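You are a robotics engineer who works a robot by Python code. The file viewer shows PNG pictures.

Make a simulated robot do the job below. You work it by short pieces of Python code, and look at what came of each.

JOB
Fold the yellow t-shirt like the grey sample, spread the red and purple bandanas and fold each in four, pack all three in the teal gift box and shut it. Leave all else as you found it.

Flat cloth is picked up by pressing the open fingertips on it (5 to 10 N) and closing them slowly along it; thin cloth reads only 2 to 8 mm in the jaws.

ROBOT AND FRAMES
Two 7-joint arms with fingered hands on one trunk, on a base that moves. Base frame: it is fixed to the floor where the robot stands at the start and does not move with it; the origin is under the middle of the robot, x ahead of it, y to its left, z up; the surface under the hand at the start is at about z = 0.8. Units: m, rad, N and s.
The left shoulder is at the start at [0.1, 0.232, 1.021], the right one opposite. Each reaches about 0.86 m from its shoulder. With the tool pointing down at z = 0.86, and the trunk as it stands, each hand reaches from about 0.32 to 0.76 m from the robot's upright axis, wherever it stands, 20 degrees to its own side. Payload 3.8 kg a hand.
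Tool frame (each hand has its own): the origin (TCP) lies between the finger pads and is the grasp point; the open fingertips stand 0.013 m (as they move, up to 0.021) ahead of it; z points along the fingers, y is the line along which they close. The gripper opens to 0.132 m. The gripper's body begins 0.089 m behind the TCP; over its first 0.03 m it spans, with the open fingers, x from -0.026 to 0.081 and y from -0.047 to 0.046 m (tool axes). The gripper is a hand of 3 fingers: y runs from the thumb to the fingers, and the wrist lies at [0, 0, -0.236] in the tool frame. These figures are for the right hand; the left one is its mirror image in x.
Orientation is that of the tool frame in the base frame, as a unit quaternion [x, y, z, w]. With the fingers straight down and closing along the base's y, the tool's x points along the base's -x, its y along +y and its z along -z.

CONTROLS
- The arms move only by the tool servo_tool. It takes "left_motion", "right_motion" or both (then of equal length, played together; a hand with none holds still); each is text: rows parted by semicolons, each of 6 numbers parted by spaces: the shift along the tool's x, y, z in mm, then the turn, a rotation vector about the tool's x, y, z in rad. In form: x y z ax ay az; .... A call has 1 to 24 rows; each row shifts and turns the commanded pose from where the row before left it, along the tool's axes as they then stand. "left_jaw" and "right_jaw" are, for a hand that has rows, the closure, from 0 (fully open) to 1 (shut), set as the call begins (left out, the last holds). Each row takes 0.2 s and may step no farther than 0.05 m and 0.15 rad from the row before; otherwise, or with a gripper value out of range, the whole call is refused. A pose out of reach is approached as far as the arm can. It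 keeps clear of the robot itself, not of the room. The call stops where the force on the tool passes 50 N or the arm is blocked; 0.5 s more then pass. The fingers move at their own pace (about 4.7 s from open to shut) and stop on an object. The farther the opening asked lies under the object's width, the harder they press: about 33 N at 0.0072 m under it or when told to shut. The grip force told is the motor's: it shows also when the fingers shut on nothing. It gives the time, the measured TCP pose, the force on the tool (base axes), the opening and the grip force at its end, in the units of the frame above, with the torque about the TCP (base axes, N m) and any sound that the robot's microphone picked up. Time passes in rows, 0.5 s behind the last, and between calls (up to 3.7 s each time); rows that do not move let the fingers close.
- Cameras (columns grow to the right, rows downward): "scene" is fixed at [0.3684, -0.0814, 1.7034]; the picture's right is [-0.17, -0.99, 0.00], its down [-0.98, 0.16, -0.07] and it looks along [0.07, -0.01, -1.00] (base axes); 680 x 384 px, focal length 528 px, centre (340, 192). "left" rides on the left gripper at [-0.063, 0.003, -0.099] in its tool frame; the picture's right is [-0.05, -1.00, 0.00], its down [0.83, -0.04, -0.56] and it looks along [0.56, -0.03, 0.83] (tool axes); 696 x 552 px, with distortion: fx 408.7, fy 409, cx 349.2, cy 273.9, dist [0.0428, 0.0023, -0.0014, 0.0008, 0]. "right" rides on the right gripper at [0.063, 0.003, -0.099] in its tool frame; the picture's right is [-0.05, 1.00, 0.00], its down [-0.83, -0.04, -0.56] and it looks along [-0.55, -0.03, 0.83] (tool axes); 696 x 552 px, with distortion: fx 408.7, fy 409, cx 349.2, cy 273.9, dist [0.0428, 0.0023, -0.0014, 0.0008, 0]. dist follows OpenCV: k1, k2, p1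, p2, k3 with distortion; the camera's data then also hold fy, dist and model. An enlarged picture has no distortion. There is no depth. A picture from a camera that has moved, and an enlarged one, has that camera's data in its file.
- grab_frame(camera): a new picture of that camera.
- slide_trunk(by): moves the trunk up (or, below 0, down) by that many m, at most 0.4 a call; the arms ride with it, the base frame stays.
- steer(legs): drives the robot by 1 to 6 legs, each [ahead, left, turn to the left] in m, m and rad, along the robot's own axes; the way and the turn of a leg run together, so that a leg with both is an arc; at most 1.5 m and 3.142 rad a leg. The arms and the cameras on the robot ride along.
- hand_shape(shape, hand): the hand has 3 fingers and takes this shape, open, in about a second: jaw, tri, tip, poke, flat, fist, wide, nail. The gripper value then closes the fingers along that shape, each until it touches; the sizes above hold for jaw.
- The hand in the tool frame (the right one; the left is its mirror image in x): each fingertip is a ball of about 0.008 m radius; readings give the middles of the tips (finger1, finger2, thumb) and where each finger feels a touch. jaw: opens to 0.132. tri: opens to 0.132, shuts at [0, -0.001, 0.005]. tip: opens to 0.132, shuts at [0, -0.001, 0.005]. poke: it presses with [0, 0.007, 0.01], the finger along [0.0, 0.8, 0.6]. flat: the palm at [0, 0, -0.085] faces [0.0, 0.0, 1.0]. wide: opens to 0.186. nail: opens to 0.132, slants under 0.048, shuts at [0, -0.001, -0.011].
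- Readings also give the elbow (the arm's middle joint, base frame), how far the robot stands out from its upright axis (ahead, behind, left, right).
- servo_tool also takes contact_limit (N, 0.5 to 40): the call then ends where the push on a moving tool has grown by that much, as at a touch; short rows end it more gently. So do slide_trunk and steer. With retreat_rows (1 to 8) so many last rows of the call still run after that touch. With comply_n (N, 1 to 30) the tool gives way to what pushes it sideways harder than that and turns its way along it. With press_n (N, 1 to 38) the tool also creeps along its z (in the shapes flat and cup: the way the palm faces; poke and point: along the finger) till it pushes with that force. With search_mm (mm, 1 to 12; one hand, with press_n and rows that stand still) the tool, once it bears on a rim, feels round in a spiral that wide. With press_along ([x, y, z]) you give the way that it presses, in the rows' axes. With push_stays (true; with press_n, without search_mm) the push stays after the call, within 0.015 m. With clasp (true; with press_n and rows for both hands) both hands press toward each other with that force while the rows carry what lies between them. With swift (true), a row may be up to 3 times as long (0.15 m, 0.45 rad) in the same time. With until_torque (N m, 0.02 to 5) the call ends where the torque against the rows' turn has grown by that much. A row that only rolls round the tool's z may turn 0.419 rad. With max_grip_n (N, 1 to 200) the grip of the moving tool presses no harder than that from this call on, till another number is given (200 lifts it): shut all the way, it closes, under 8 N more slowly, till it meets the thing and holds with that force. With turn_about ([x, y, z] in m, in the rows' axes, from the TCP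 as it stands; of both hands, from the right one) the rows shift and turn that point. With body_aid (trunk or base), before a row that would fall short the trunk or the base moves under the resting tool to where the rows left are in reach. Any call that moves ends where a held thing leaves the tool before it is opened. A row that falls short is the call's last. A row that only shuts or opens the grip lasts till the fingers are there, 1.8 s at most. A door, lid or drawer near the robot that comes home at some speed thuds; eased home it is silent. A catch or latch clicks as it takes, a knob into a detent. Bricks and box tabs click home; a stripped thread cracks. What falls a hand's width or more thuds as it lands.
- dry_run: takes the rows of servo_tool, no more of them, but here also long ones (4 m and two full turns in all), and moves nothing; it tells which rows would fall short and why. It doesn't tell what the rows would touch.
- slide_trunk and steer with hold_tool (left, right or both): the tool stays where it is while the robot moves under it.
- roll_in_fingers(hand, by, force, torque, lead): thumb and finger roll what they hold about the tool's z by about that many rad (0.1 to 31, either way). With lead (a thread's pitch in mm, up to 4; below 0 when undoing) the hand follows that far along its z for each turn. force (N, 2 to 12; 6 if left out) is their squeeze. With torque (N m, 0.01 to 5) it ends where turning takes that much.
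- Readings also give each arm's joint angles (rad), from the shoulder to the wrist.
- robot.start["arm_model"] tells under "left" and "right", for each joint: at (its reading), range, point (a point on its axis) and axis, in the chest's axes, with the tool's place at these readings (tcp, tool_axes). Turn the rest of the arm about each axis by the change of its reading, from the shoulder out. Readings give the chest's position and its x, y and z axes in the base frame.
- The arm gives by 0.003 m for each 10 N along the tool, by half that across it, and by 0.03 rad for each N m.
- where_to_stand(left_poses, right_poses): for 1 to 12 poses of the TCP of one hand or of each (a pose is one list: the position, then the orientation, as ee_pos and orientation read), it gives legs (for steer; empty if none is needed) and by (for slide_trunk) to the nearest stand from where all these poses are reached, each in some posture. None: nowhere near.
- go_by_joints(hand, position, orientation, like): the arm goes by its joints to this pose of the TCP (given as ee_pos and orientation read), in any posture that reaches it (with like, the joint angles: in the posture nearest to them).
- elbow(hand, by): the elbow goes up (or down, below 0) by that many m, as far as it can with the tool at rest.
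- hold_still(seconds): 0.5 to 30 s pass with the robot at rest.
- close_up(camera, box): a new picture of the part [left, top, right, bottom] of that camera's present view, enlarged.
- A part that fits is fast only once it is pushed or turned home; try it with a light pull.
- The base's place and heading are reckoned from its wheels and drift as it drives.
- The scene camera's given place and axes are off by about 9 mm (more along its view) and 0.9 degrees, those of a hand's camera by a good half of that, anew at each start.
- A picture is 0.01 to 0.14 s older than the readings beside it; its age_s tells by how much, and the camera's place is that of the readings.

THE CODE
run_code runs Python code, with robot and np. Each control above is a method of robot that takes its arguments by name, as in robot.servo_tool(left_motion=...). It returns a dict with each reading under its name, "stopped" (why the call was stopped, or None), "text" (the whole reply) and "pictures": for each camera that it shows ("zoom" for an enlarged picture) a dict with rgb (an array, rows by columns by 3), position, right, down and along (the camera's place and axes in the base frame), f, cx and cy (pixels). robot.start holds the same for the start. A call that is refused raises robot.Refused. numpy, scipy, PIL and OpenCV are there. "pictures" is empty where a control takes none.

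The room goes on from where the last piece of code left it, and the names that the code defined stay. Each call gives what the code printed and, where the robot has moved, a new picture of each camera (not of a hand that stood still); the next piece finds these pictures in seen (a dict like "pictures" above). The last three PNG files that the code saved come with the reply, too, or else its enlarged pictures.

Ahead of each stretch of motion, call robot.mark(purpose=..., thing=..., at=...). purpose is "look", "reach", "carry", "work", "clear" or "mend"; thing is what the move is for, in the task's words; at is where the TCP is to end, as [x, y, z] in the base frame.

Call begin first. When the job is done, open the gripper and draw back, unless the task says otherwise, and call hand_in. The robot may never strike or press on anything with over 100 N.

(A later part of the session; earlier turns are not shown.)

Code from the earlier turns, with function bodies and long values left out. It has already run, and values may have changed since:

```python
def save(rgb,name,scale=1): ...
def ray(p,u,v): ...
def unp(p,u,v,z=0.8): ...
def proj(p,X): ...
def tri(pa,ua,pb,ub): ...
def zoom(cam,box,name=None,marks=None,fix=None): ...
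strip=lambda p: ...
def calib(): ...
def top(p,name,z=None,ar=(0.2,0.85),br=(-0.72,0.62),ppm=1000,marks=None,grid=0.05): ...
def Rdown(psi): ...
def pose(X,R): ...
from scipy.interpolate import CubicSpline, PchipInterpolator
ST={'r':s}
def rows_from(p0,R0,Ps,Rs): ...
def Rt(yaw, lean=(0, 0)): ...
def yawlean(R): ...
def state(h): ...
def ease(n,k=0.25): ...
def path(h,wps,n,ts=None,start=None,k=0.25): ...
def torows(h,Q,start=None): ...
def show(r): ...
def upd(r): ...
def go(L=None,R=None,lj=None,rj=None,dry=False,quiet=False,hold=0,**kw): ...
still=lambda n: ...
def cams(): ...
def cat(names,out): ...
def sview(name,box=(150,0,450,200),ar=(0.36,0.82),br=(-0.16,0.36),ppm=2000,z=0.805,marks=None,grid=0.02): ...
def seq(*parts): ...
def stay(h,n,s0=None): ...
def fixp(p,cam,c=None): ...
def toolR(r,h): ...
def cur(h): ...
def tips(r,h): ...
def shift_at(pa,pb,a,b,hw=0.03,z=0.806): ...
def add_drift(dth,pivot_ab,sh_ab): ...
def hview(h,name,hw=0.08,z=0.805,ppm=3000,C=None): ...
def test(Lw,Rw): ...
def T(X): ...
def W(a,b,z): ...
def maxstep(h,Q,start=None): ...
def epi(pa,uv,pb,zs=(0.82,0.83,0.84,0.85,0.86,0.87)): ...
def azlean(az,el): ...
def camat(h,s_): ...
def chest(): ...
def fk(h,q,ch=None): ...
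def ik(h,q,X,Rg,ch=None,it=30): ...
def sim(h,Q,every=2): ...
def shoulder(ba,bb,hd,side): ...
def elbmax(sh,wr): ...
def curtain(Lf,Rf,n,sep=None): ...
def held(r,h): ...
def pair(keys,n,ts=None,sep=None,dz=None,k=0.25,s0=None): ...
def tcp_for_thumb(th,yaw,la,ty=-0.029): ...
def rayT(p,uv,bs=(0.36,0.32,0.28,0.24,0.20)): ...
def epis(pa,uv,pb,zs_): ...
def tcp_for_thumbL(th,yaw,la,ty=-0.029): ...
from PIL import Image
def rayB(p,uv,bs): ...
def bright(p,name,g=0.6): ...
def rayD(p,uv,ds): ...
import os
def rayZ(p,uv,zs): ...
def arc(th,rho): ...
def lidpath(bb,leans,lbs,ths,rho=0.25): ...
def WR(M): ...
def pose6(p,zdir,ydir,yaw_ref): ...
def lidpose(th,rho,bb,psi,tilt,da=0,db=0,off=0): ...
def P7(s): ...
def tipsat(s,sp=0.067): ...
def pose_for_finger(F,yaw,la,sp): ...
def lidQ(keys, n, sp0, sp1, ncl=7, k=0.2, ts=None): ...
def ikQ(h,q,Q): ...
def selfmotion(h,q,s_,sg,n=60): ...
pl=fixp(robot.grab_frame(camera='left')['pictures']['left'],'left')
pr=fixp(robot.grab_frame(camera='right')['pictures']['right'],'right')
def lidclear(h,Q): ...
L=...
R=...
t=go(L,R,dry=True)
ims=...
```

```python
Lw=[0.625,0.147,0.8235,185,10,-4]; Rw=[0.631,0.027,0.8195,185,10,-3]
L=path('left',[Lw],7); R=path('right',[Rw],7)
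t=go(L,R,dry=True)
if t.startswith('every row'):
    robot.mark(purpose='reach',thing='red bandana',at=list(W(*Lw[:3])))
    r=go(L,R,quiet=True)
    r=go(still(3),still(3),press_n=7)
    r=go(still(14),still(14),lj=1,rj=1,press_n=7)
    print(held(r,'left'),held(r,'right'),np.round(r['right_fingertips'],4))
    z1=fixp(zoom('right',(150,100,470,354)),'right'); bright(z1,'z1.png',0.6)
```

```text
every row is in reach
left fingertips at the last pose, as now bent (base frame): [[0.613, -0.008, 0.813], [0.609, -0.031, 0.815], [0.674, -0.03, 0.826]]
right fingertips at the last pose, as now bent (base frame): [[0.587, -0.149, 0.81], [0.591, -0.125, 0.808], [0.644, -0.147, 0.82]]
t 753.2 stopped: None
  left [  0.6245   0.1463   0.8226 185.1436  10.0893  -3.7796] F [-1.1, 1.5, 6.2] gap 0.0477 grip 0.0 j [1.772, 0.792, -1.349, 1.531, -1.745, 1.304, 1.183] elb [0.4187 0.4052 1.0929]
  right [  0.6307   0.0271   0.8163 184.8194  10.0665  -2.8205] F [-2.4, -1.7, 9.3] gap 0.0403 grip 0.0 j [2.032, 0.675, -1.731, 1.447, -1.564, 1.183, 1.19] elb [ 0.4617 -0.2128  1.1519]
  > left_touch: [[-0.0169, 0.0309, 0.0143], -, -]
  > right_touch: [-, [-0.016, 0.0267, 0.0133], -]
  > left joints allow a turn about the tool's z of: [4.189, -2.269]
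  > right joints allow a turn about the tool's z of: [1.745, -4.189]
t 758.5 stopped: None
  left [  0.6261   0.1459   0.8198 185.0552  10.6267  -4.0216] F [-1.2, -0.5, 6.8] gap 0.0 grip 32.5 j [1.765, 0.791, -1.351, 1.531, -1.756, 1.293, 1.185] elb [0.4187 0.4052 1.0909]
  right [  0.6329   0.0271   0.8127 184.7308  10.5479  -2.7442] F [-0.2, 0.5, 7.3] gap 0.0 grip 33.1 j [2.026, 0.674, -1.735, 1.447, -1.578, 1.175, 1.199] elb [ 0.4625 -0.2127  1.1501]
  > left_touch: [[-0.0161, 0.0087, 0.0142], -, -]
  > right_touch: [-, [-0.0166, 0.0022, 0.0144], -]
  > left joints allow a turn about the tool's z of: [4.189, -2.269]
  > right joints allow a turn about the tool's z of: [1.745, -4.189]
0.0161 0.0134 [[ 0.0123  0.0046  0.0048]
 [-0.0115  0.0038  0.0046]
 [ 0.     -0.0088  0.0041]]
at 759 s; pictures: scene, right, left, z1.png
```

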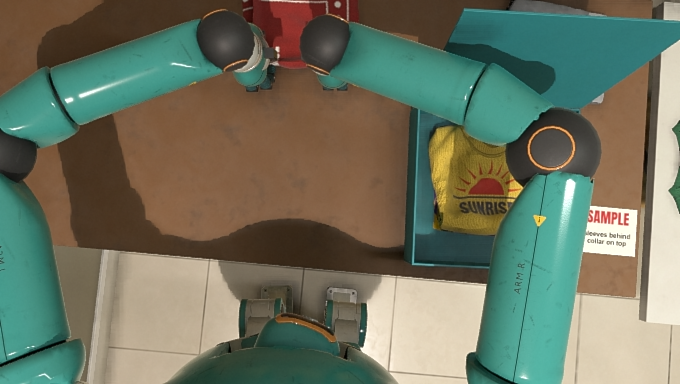

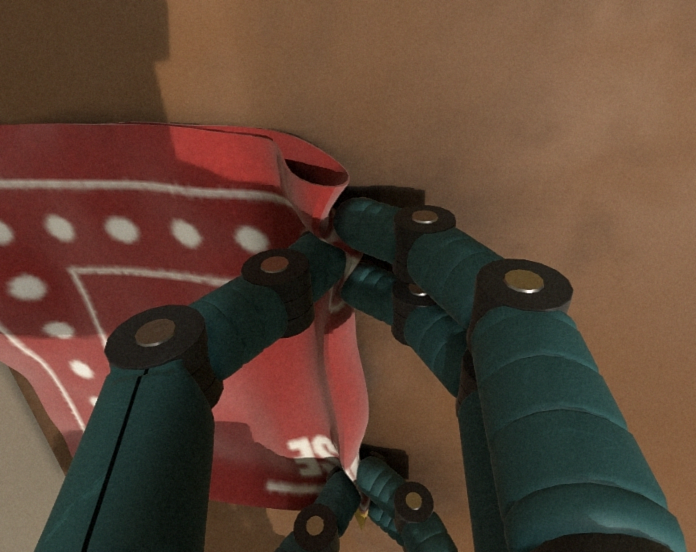

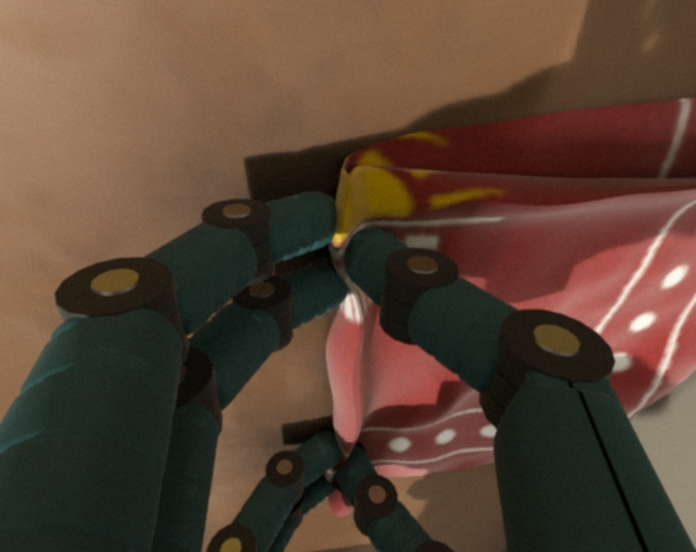

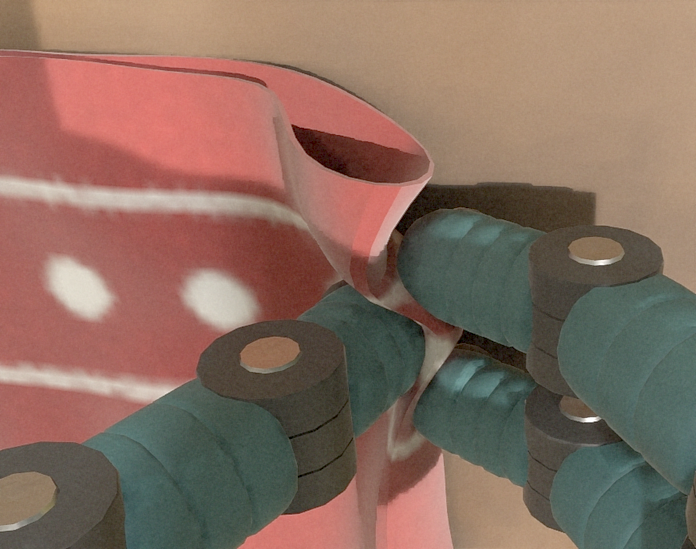

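```python
L,R=pair([(0.632,0.088,0.86,93,13,0),(0.636,0.092,0.925,93,17,0)],10,ts=[0.42,1],dz=0.004,sep=0.118)
L[:,5]+=-6*ease(10,0.25); R[:,5]+=-3*ease(10,0.25)
print(lidclear('right',R))
robot.mark(purpose='carry',thing='red bandana',at=list(W(0.39,-0.24,0.88)))
r=go(L,R)
print(held(r,'left'),held(r,'right'))
z1=fixp(zoom('right',(140,40,500,325)),'right'); bright(z1,'z1.png',0.55)
```

```text
[0.076 0.076 0.079 0.081 0.085 0.089 0.093 0.097 0.101 0.102]
t 761.0 stopped: None
  left [  0.634    0.1511   0.9226 185.2336  16.4344  -5.7728] F [0.0, 0.0, 0.0] gap 0.0 grip 32.8 j [1.881, 0.901, -1.257, 1.644, -1.712, 1.375, 1.216] elb [0.409  0.4254 1.139 ]
  right [  0.6396   0.0332   0.9198 184.6698  16.5812  -3.1741] F [0.7, 0.1, -0.2] gap 0.0 grip 32.9 j [2.192, 0.75, -1.669, 1.543, -1.559, 1.295, 1.241] elb [ 0.4496 -0.2225  1.2092]
  > left joints allow a turn about the tool's z of: [4.189, -1.745]
  > right joints allow a turn about the tool's z of: [1.745, -4.189]
0.0161 0.0129
at 761 s; pictures: scene, right, left, z1.png
```

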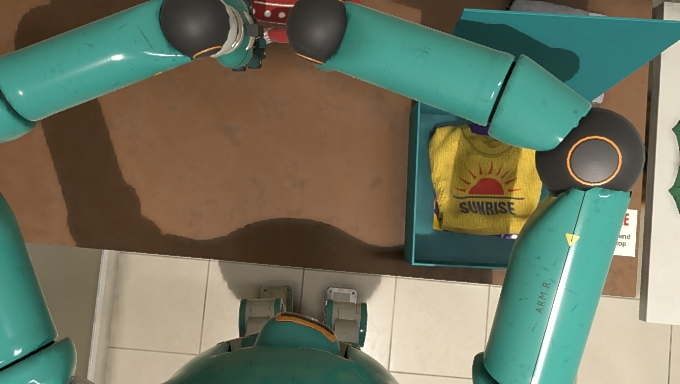

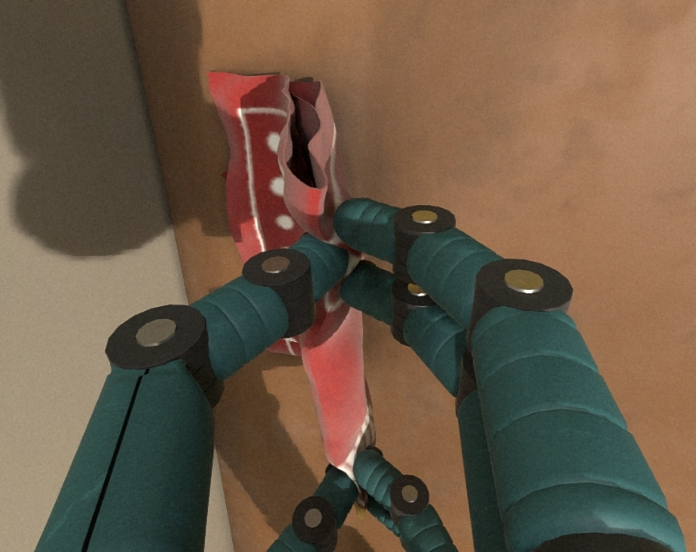

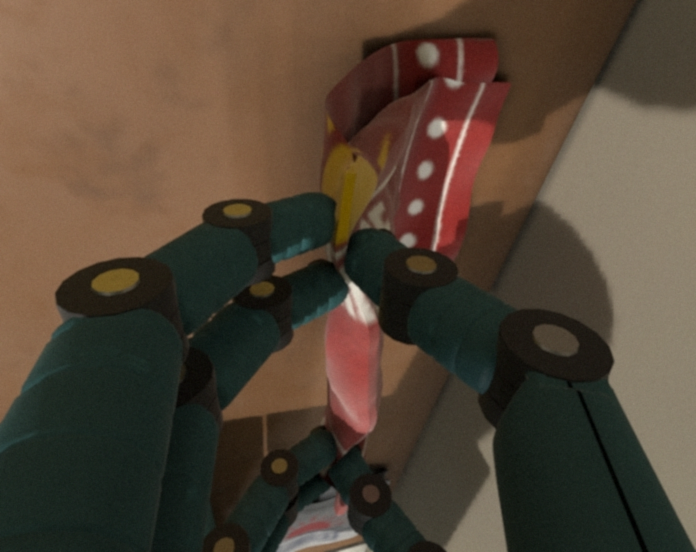

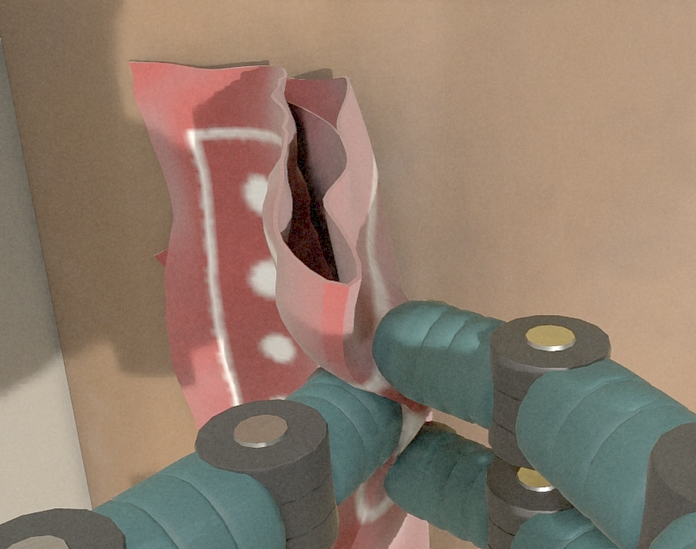

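```python
z1=fixp(zoom('right',(190,55,370,235)),'right'); bright(z1,'z1.png',0.45)
z2=fixp(zoom('right',(220,280,380,420)),'right'); bright(z2,'z2.png',0.5)
pr=fixp(robot.grab_frame(camera='right')['pictures']['right'],'right')
for uv in [(209,71),(221,173),(319,80),(291,92),(318,118),(275,350)]: rayZ(pr,uv,[0.805,0.815])
```

```text
(209, 71) [[0.752, 0.001, 0.805], [0.745, 0.0, 0.815]]
(221, 173) [[0.753, 0.056, 0.805], [0.746, 0.053, 0.815]]
(319, 80) [[0.689, 0.001, 0.805], [0.686, 0.0, 0.815]]
(291, 92) [[0.705, 0.008, 0.805], [0.701, 0.006, 0.815]]
(318, 118) [[0.69, 0.019, 0.805], [0.686, 0.017, 0.815]]
(275, 350) [[0.726, 0.191, 0.805], [0.72, 0.181, 0.815]]
at 761 s; pictures: z1.png, z2.png
```

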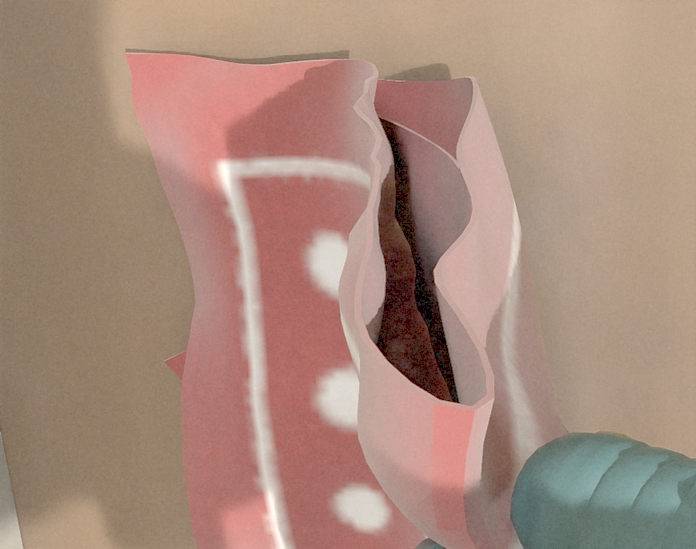

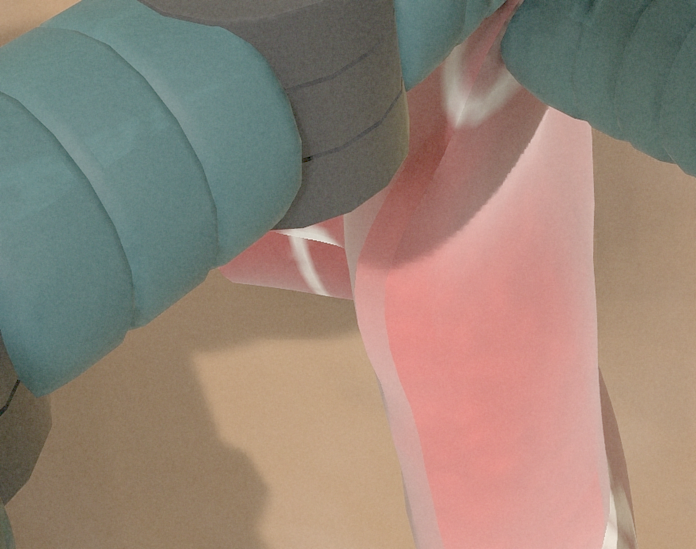

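```python
L1,R1=pair([(0.625,0.10,1.0,93,19,0),(0.55,0.075,1.075,92,20,0),(0.495,-0.05,1.105,92,20,0),(0.492,-0.215,1.10,92.8,20,0),(0.495,-0.242,1.065,92.8,20,0)],24,ts=[0.15,0.35,0.58,0.85,1],dz=0.003,sep=0.118,k=0.15)
u=ease(24,0.15); L1[:,5]=-6-7*u; R1[:,5]=-3+7*u
print(maxstep('left',L1),lidclear('right',R1).min(),lidclear('left',L1).min())
t=go(L1,R1,dry=True)
if t.startswith('every row'):
    r=go(L1,R1,hold=0)
    print(held(r,'left'),held(r,'right'))
```

```text
(np.float64(33.69396533505666), np.float64(0.014635231463834114)) 0.101 0.106
every row is in reach
left fingertips at the last pose, as now bent (base frame): [[0.418, -0.295, 1.055], [0.416, -0.318, 1.061], [0.431, -0.308, 1.064]]
right fingertips at the last pose, as now bent (base frame): [[0.394, -0.433, 1.056], [0.399, -0.409, 1.057], [0.407, -0.423, 1.062]]
t 766.3 stopped: None
  left [  0.4902  -0.1829   1.066  185.2058  20.1477 -13.1028] F [-0.2, -0.4, 0.2] gap 0.0 grip 33.1 j [2.4, 0.178, -1.206, 1.283, -1.593, 1.471, 1.702] elb [0.3949 0.1637 1.2382]
  right [  0.4964  -0.3006   1.0628 184.4441  20.168    3.8614] F [1.0, 0.6, -0.3] gap 0.0 grip 33.7 j [2.337, 2.004, -1.52, 2.159, -1.316, 1.477, 0.644] elb [ 0.1802 -0.4899  1.2089]
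  > left joints allow a turn about the tool's z of: [4.712, -1.222]
  > right joints allow a turn about the tool's z of: [2.269, -3.491]
0.012199999999999999 0.0129
at 766 s; pictures: scene, right, left
```

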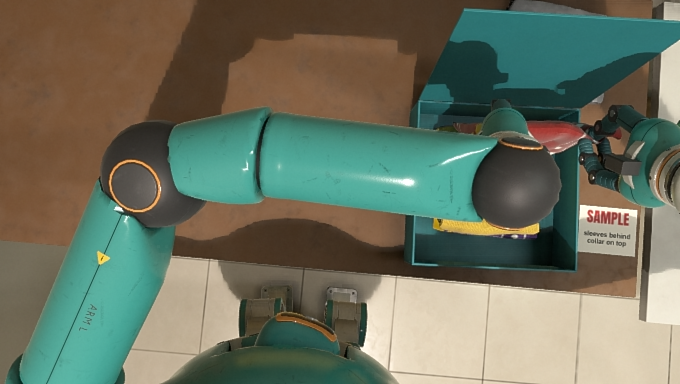

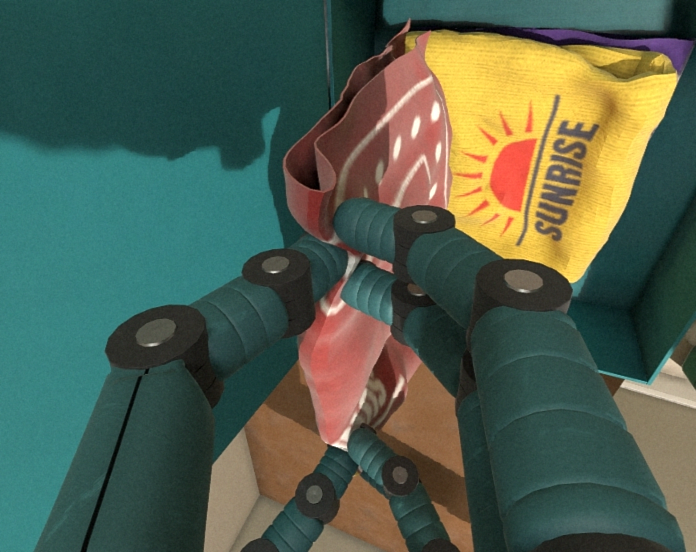

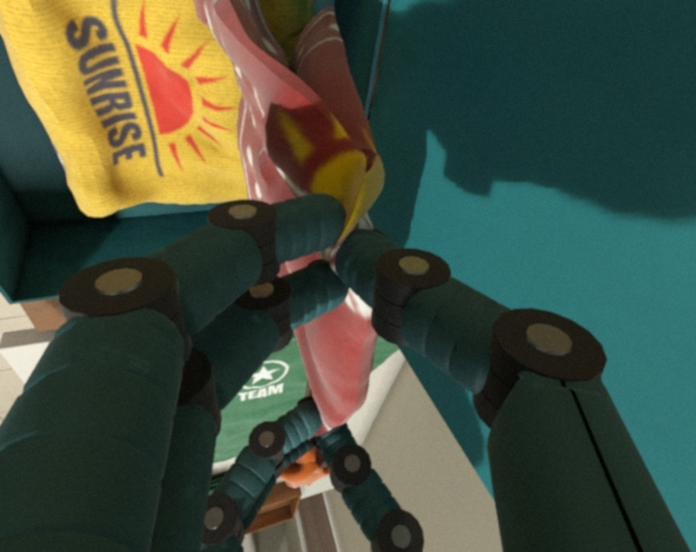

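```python
pl=fixp(robot.grab_frame(camera='left')['pictures']['left'],'left'); pr=fixp(robot.grab_frame(camera='right')['pictures']['right'],'right')
bright(pl,'l.png',0.6); bright(pr,'r.png',0.6)
for uv in [(200,0),(255,0),(330,10),(243,120),(297,70)]: rayZ(pl,uv,[0.93,0.91,0.89])
for uv in [(409,20),(430,32),(450,130),(355,68)]: rayZ(pr,uv,[0.93,0.91,0.89])
z3=fixp(zoom('scene',(400,70,640,205)),'scene'); bright(z3,'z3.png',0.7)
```

```text
(200, 0) [[0.462, -0.159, 0.93], [0.463, -0.165, 0.91], [0.464, -0.171, 0.89]]
(255, 0) [[0.484, -0.157, 0.93], [0.488, -0.162, 0.91], [0.491, -0.168, 0.89]]
(330, 10) [[0.518, -0.157, 0.93], [0.525, -0.163, 0.91], [0.531, -0.168, 0.89]]
(243, 120) [[0.478, -0.21, 0.93], [0.481, -0.221, 0.91], [0.484, -0.232, 0.89]]
(297, 70) [[0.505, -0.184, 0.93], [0.51, -0.192, 0.91], [0.515, -0.2, 0.89]]
(409, 20) [[0.515, -0.343, 0.93], [0.519, -0.341, 0.91], [0.524, -0.338, 0.89]]
(430, 32) [[0.504, -0.339, 0.93], [0.508, -0.336, 0.91], [0.511, -0.333, 0.89]]
(450, 130) [[0.487, -0.295, 0.93], [0.489, -0.289, 0.91], [0.491, -0.283, 0.89]]
(355, 68) [[0.541, -0.321, 0.93], [0.548, -0.316, 0.91], [0.555, -0.312, 0.89]]
at 767 s; pictures: l.png, r.png, z3.png
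```

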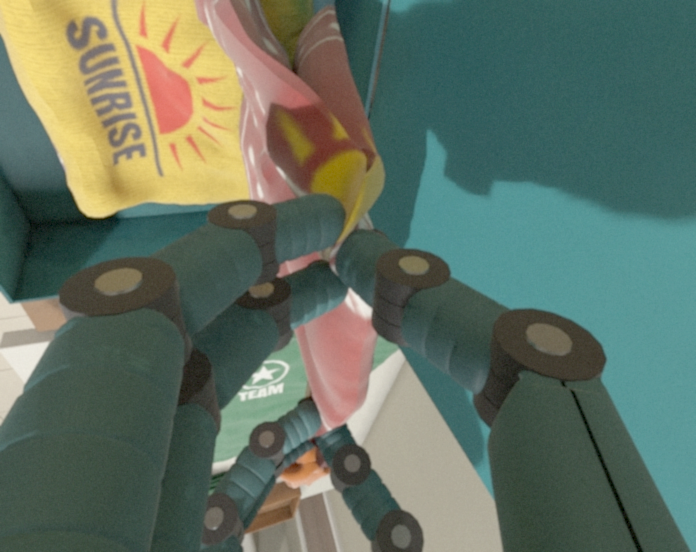

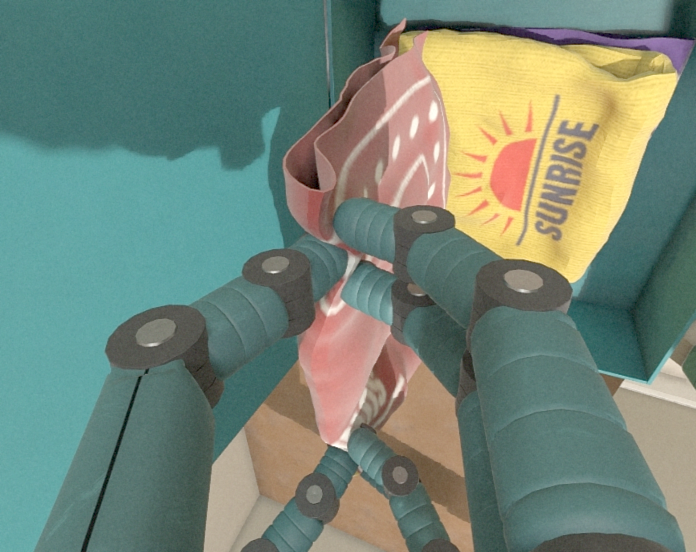

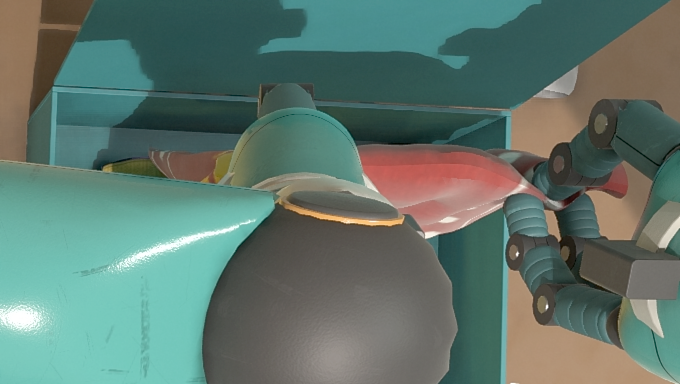

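```python
L2,R2=pair([(0.520,-0.240,1.042,92.8,22,0),(0.526,-0.240,1.014,92.8,23,0),(0.511,-0.240,0.989,92.8,23,0),(0.468,-0.241,0.950,92.8,20,0),(0.420,-0.243,0.908,92.8,14,0),(0.386,-0.244,0.882,92.8,9,0)],22,ts=[0.17,0.31,0.44,0.64,0.84,1],dz=0.003,sep=0.118,k=0.12)
u=ease(22,0.12); L2[:,5]=-13+2*u; R2[:,5]=4+8*u
t=go(L2,R2,dry=True)
if t.startswith('every row'):
    r=go(L2,R2)
    print(held(r,'left'),held(r,'right'))
    z3=fixp(zoom('scene',(390,80,620,290)),'scene'); bright(z3,'z3.png',0.7)
```

```text
every row is in reach
left fingertips at the last pose, as now bent (base frame): [[0.315, -0.267, 0.876], [0.312, -0.291, 0.879], [0.325, -0.281, 0.88]]
right fingertips at the last pose, as now bent (base frame): [[0.289, -0.405, 0.873], [0.293, -0.382, 0.878], [0.303, -0.396, 0.878]]
t 771.8 stopped: None
  left [  0.3825  -0.1844   0.8831 184.5378   9.1136 -11.0165] F [-0.2, -1.1, 0.4] gap 0.0 grip 32.7 j [2.15, 0.059, -1.388, 1.559, -1.698, 1.319, 2.009] elb [0.4102 0.1491 1.146 ]
  right [  0.3892  -0.3032   0.8807 184.3595   8.9732  11.962 ] F [1.1, 0.9, -0.3] gap 0.0 grip 33.1 j [2.086, 2.264, -1.916, 2.436, -1.452, 1.061, 0.511] elb [ 0.0978 -0.4959  1.1851]
  > left joints allow a turn about the tool's z of: [4.887, -1.047]
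  > right joints allow a turn about the tool's z of: [2.443, -3.491]
0.012199999999999999 0.0129
at 772 s; pictures: scene, right, left, z3.png
```

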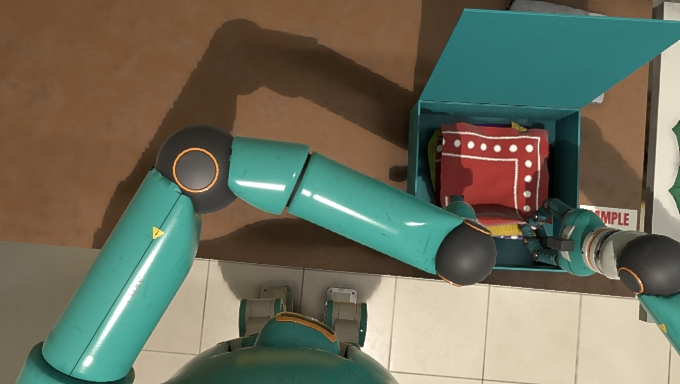

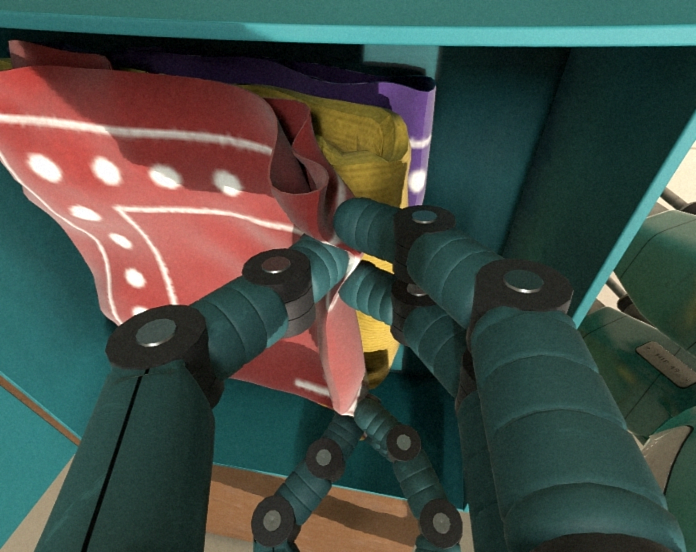

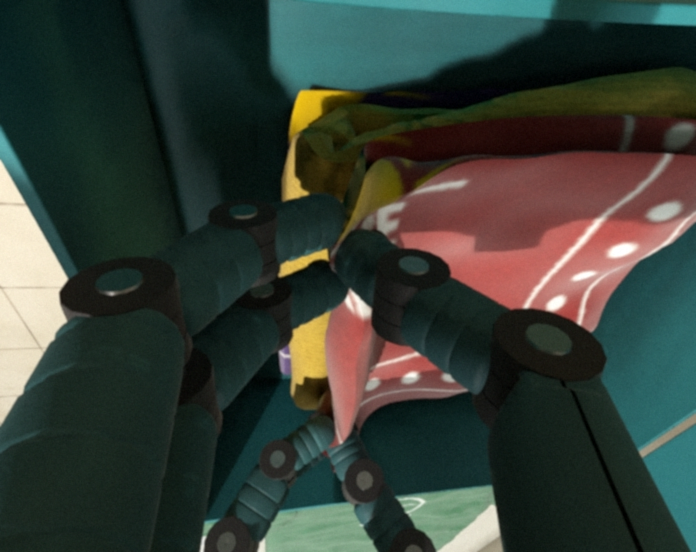

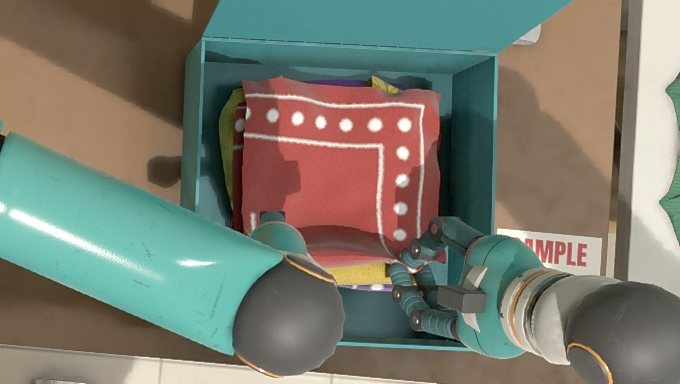

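```python
L=path('left',[[0.373,-0.184,0.875,184,7,-9],[0.360,-0.184,0.877,184,1,-9],[0.350,-0.184,0.897,183,-4,-9],[0.362,-0.17,0.965,182,-3,-10]],16,ts=[0.2,0.47,0.68,1],k=0.12)
R=path('right',[[0.380,-0.303,0.872,184,7,12],[0.368,-0.303,0.874,184,1,12],[0.358,-0.303,0.895,183,-4,12],[0.380,-0.303,0.962,182,-1,10]],16,ts=[0.2,0.47,0.68,1],k=0.12)
t=go(L,R,dry=True)
if t.startswith('every row'):
    robot.mark(purpose='clear',thing='red bandana',at=list(W(*L[-1,:3])))
    r=go(L,R,lj=0.83,rj=0.83)
    z3=fixp(zoom('scene',(390,80,620,290)),'scene'); bright(z3,'z3.png',0.7)
```

```text
every row is in reach
left fingertips at the last pose, as now bent (base frame): [[0.298, -0.247, 0.96], [0.295, -0.271, 0.962], [0.308, -0.261, 0.961]]
right fingertips at the last pose, as now bent (base frame): [[0.279, -0.402, 0.955], [0.285, -0.38, 0.959], [0.293, -0.394, 0.958]]
t 775.6 stopped: None
  left [  0.3625  -0.17     0.9655 182.1232  -3.4011  -9.8832] F [0.1, 0.5, 0.6] gap 0.023 grip 0.1 j [2.192, 0.124, -1.19, 1.492, -1.414, 1.471, 1.833] elb [0.4136 0.1637 1.1701]
  right [  0.3797  -0.3026   0.9626 182.2134  -1.2881   9.8951] F [0.6, -0.4, -0.2] gap 0.0237 grip 0.1 j [2.18, 2.187, -1.66, 2.327, -1.15, 1.473, 0.585] elb [ 0.1248 -0.4966  1.191 ]
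  > left joints allow a turn about the tool's z of: [4.712, -1.222]
  > right joints allow a turn about the tool's z of: [2.443, -3.665]
at 776 s; pictures: scene, right, left, z3.png
```

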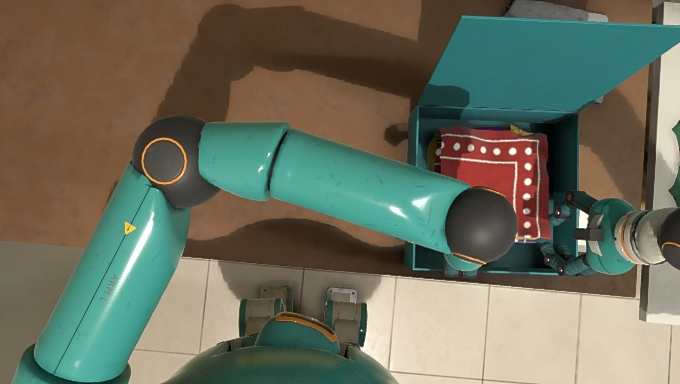

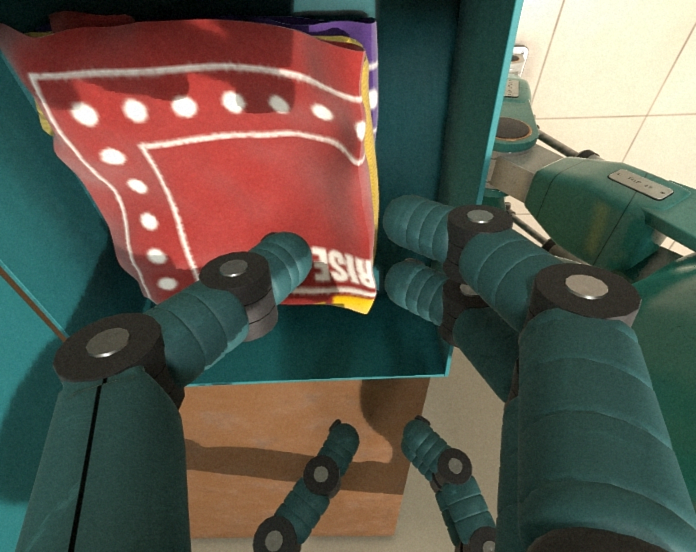

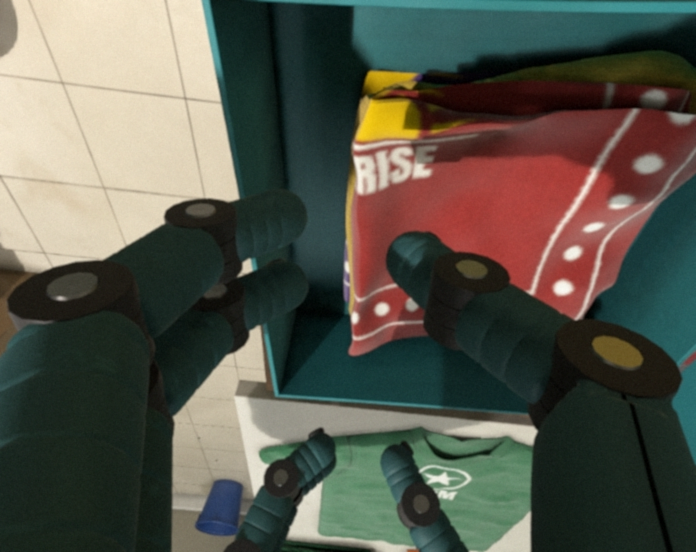

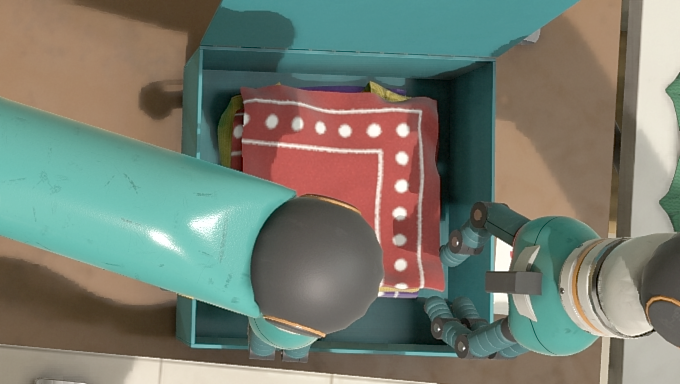

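```python
pl=fixp(robot.grab_frame(camera='left')['pictures']['left'],'left'); pr=fixp(robot.grab_frame(camera='right')['pictures']['right'],'right')
for nm,a,b in [('right crease corner',(352,353),(363,48)),('dot6',(381,309),(322,112)),('RISE',(365,175),(365,268)),('left crease corner',(362,100),(368,312)),('far dot',(650,163),(163,284))]:
    X,e=tri(pl,a,pr,b); print(nm,T(X).round(3),round(e,4))
zb=fixp(zoom('scene',(380,0,680,300)),'scene'); bright(zb,'z3.png',0.8)
z1=fixp(zoom('right',(0,0,420,333)),'right'); bright(z1,'z1.png',0.7)
z2=fixp(zoom('left',(320,30,696,328)),'left'); bright(z2,'z2.png',0.6)
ps=fixp(robot.grab_frame(camera='scene')['pictures']['scene'],'scene')
for uv in [(418,106),(579,114),(412,269),(576,275)]: rayZ(ps,uv,[0.888])
rayZ(ps,(462,15),[1.15,1.155])
```

```text
right crease corner [ 0.37  -0.332  0.877] 0.0017
dot6 [ 0.387 -0.301  0.86 ] 0.0035
RISE [ 0.365 -0.2    0.86 ] 0.0038
left crease corner [ 0.361 -0.161  0.864] 0.0067
far dot [ 0.503 -0.183  0.851] 0.0018
(418, 106) [[0.561, -0.107, 0.888]]
(579, 114) [[0.573, -0.359, 0.888]]
(412, 269) [[0.309, -0.119, 0.888]]
(576, 275) [[0.323, -0.372, 0.888]]
(462, 15) [[0.602, -0.107, 1.15], [0.6, -0.106, 1.155]]
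at 776 s; pictures: z3.png, z1.png, z2.png
```

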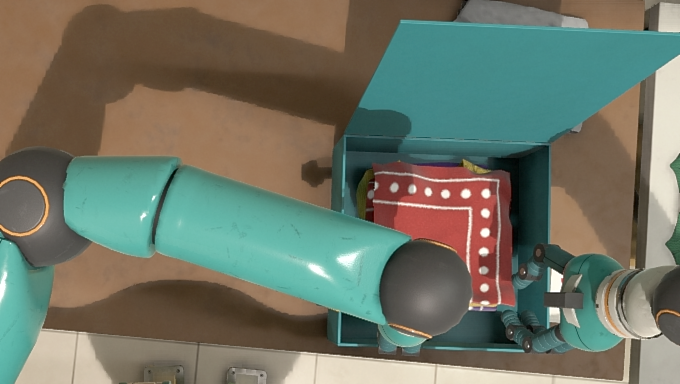

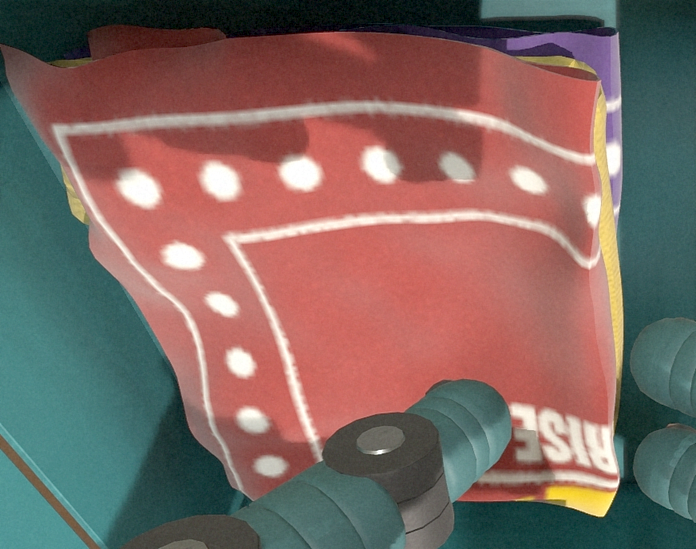

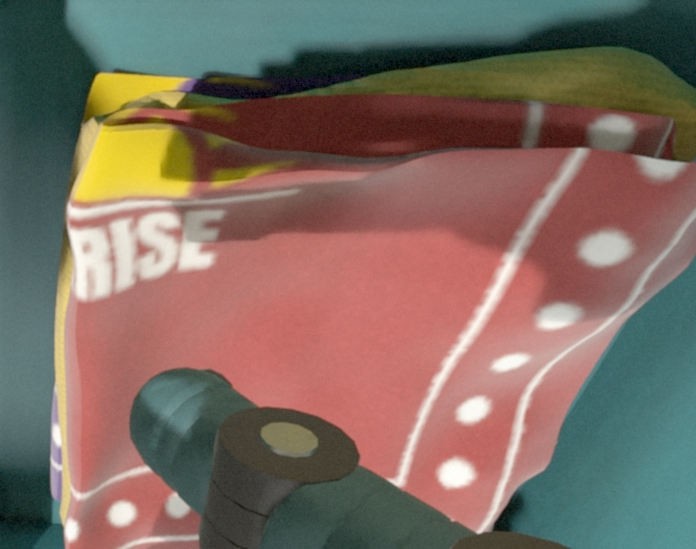

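```python
R=path('right',[[0.44,-0.31,1.09,181,8,6],[0.53,-0.315,1.185,181,15,3],[0.606,-0.315,1.186,182,15,2]],16,ts=[0.38,0.75,1],k=0.2)
L=path('left',[[0.42,0.05,1.0,181,0,-6],[0.45,0.27,1.0,180,3,-3]],16,ts=[0.52,1],k=0.2)
print(maxstep('right',R),maxstep('left',L))
t=go(L,R,dry=True)
if t.startswith('every row'):
    robot.mark(purpose='reach',thing='teal gift box lid',at=list(W(0.603,-0.315,1.133)))
    r=go(L,R,rj=0.78)
    pr=fixp(robot.grab_frame(camera='right')['pictures']['right'],'right')
    z3=fixp(zoom('scene',(390,80,620,290)),'scene'); bright(z3,'z3.png',0.7)
```

```text
(np.float64(29.662316160407975), np.float64(0.03418332927027442)) (np.float64(34.06316779161914), np.float64(0.01327328143301422))
every row is in reach
left fingertips at the last pose, as now bent (base frame): [[0.489, 0.158, 0.992], [0.483, 0.135, 0.994], [0.523, 0.137, 0.996]]
right fingertips at the last pose, as now bent (base frame): [[0.48, -0.474, 1.176], [0.484, -0.45, 1.177], [0.519, -0.471, 1.188]]
t 779.3 stopped: None
  left [  0.4484   0.2706   0.999  180.37     2.9895  -3.2676] F [0.0, 0.2, 0.4] gap 0.023 grip 0.0 j [1.796, 1.393, -0.949, 2.175, -1.279, 1.67, 1.199] elb [0.3058 0.5437 1.1751]
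  right [  0.6052  -0.3169   1.1865 181.5601  15.1399   2.0949] F [0.7, -0.1, -0.2] gap 0.0294 grip 0.0 j [2.389, 1.538, -1.389, 1.377, -1.326, 1.829, 0.436] elb [ 0.3033 -0.4247  1.261 ]
  > left joints allow a turn about the tool's z of: [4.189, -1.745]
  > right joints allow a turn about the tool's z of: [2.618, -3.316]
at 779 s; pictures: scene, right, left, z3.png
```

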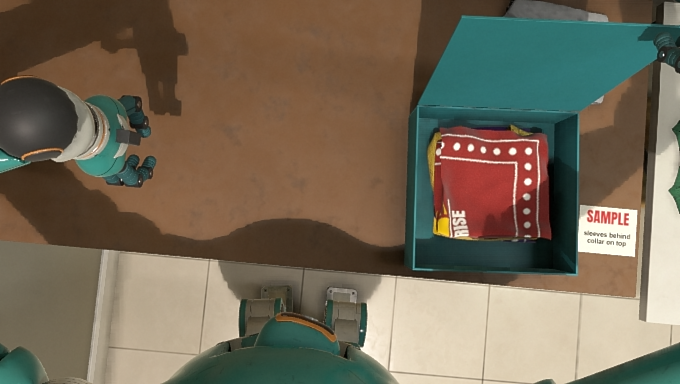

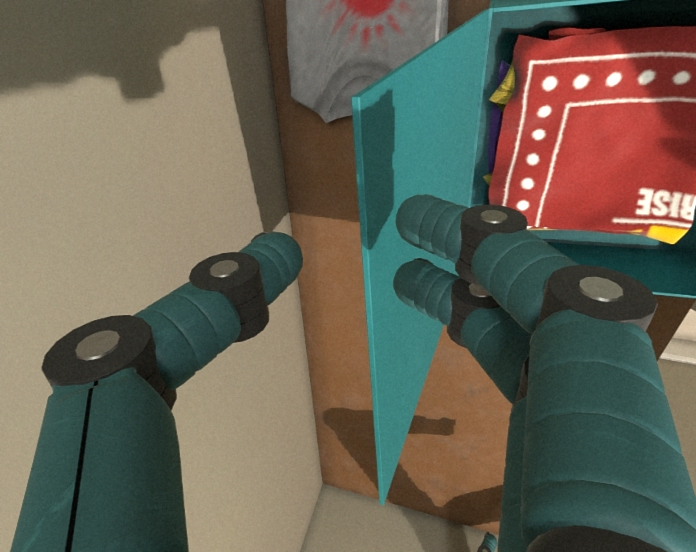

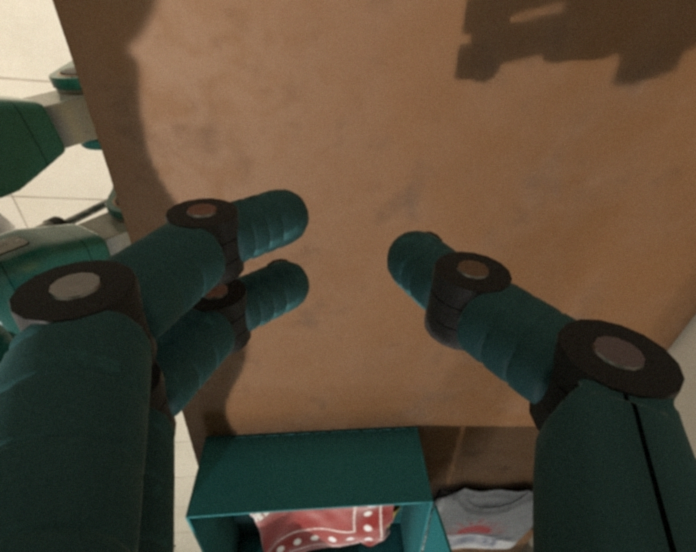

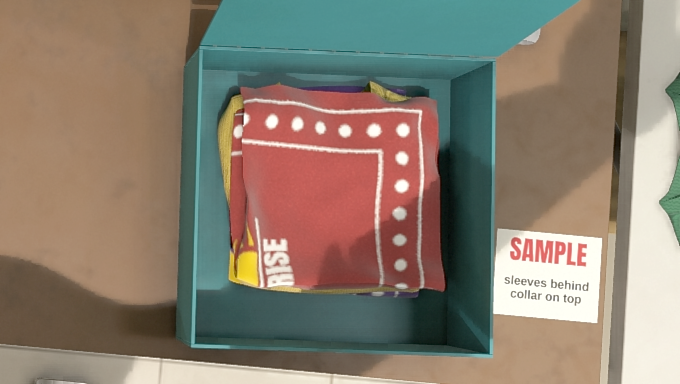

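```python
for uv in [(357,98),(366,270),(384,503)]: rayZ(pr,uv,[1.15,1.154])
rayZ(pr,(490,10),[0.888])
HA,HZ=0.567,0.888
def lidQ2(F0,ori0,keys,n,sp0,sp1,ncl=7,k=0.2,ts=None):
    k0=[np.degrees(np.arctan2(F0[2]-HZ,HA-F0[0])),np.hypot(F0[2]-HZ,HA-F0[0]),F0[1],*ori0]
    K=np.array([k0]+keys,float); t=np.abs(K[:,0]-K[0,0])/abs(K[-1,0]-K[0,0]) if ts is None else np.r_[0,ts]
    V=PchipInterpolator(t,K)(ease(n,k)); Q=[]
    for i,v in enumerate(V):
        sp_=sp0+(sp1-sp0)*min(1,(i+1)/ncl); a,z=arc(v[0],v[1]); Q.append(pose_for_finger((a,v[2],z),v[3],v[4:6],sp_))
    return np.array(Q)
cage=[0.601,-0.316,1.134,182,13,2]
Q0=path('right',[cage],5)
F0=tipsat(cage,0.046)[1]; print(tipsat(cage,0.046).round(3))
Q1=lidQ2(F0,cage[3:],[[75,0.24,-0.306,180,16,6],[50,0.244,-0.31,178,22,14]],16,0.046,0.046)
F1=tipsat(Q1[-1],0.046)[1]
Q2=lidQ2(F1,Q1[-1,3:],[[30,0.249,-0.313,175,27,22],[9,0.256,-0.316,173,31,28]],14,0.046,0.075,ncl=5)
t=go(R=np.vstack([Q0[[-1]],Q1[1::2],Q2[1::2]]),dry=True)
```

```text
(357, 98) [[0.61, -0.35, 1.15], [0.609, -0.351, 1.154]]
(366, 270) [[0.608, -0.285, 1.15], [0.607, -0.288, 1.154]]
(384, 503) [[0.597, -0.096, 1.15], [0.597, -0.105, 1.154]]
(490, 10) [[0.571, -0.353, 0.888]]
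[[ 0.58  -0.329  1.124]
 [ 0.579 -0.305  1.124]
 [ 0.624 -0.315  1.135]]
right hand would fall short: row 12, 13, 14, 15, 16 (row 12: joint 2 at its end (1 is at the shoulder); short by 0.006 m and 0.017 rad; another posture of the arm reaches the last pose; with body_aid the robot looks for a place from which the rows are in reach)
right fingertips at the last pose, as now bent (base frame): [[0.225, -0.416, 0.922], [0.231, -0.396, 0.934], [0.262, -0.427, 0.949]]
at 779 s; pictures: scene
```

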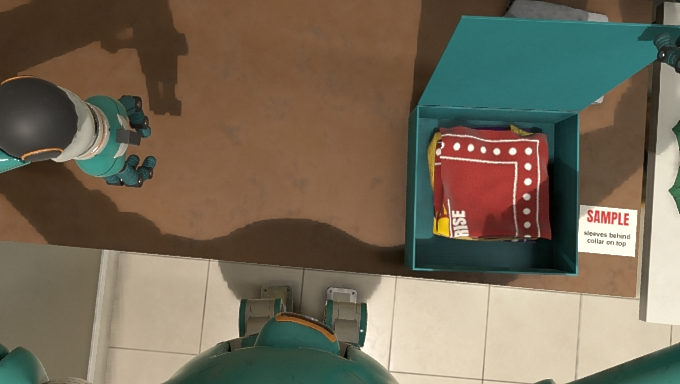

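```python
HA=0.569
cage=[0.604,-0.316,1.134,182,13,2]; F0=tipsat(cage,0.046)[1]
def variant(keys,n=22):
    Q=lidQ2(F0,cage[3:],keys,n,0.046,0.046,k=0.1); Q=np.vstack([[cage],Q])
    t=robot.dry_run(right_motion=torows('right',Q))['text'].split('\n')[0]; return t[:150]
V={
'a':[[75,0.24,-0.306,180,16,6],[50,0.244,-0.31,178,22,14],[30,0.249,-0.313,175,27,22],[9,0.256,-0.316,173,31,28]],
'b':[[75,0.24,-0.306,180,12,14],[50,0.244,-0.31,178,12,24],[30,0.249,-0.313,175,20,28],[9,0.256,-0.316,173,31,28]],
'c':[[75,0.24,-0.306,180,26,6],[50,0.244,-0.31,178,32,10],[30,0.249,-0.313,175,32,20],[9,0.256,-0.316,173,31,28]],
'd':[[75,0.24,-0.306,180,10,2],[50,0.244,-0.306,178,4,4],[30,0.249,-0.31,175,10,16],[9,0.256,-0.316,173,31,28]],
'e':[[75,0.24,-0.306,180,25,20],[50,0.244,-0.31,178,25,32],[30,0.249,-0.313,175,28,34],[9,0.256,-0.316,173,31,30]],
'f':[[75,0.24,-0.306,175,16,6],[50,0.244,-0.31,160,18,14],[30,0.249,-0.313,165,24,22],[9,0.256,-0.316,173,31,28]],
'g':[[75,0.24,-0.306,190,16,10],[50,0.244,-0.31,200,16,20],[30,0.249,-0.313,190,22,26],[9,0.256,-0.316,173,31,28]]}
for k_,v in V.items(): print(k_,variant(v))
```

```text
a right hand would fall short: row 16, 17, 18, 19, 20, 21, 22, 23 (row 16: joint 2 at its end (1 is at the shoulder); short by 0.008 m and 0.017 rad; an
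b right hand would fall short: row 17, 18, 19, 20, 21, 22, 23 (row 17: joint 2 at its end (1 is at the shoulder); short by 0.005 m and 0.017 rad; anothe
c right hand would fall short: row 15, 16, 17, 18, 19, 20, 21, 22, 23 (row 15: joint 2 at its end (1 is at the shoulder); short by 0.009 m and 0.017 rad
d right hand would fall short: row 19, 20, 21, 22, 23 (row 19: joint 2 at its end (1 is at the shoulder); short by 0.004 m and 0.017 rad; another postur
e right hand would fall short: row 15, 16, 17, 18, 19, 20, 21, 22, 23 (row 15: joint 2 at its end (1 is at the shoulder); short by 0.007 m and 0.0 rad; 
f right hand would fall short: row 17, 18, 19, 20, 21, 22, 23 (row 17: joint 2 at its end (1 is at the shoulder); short by 0.018 m and 0.052 rad; anothe
g right hand would fall short: row 17, 18, 19, 20, 21, 22, 23 (row 17: joint 2 at its end (1 is at the shoulder); short by 0.008 m and 0.017 rad; anothe
at 779 s; pictures: scene
```

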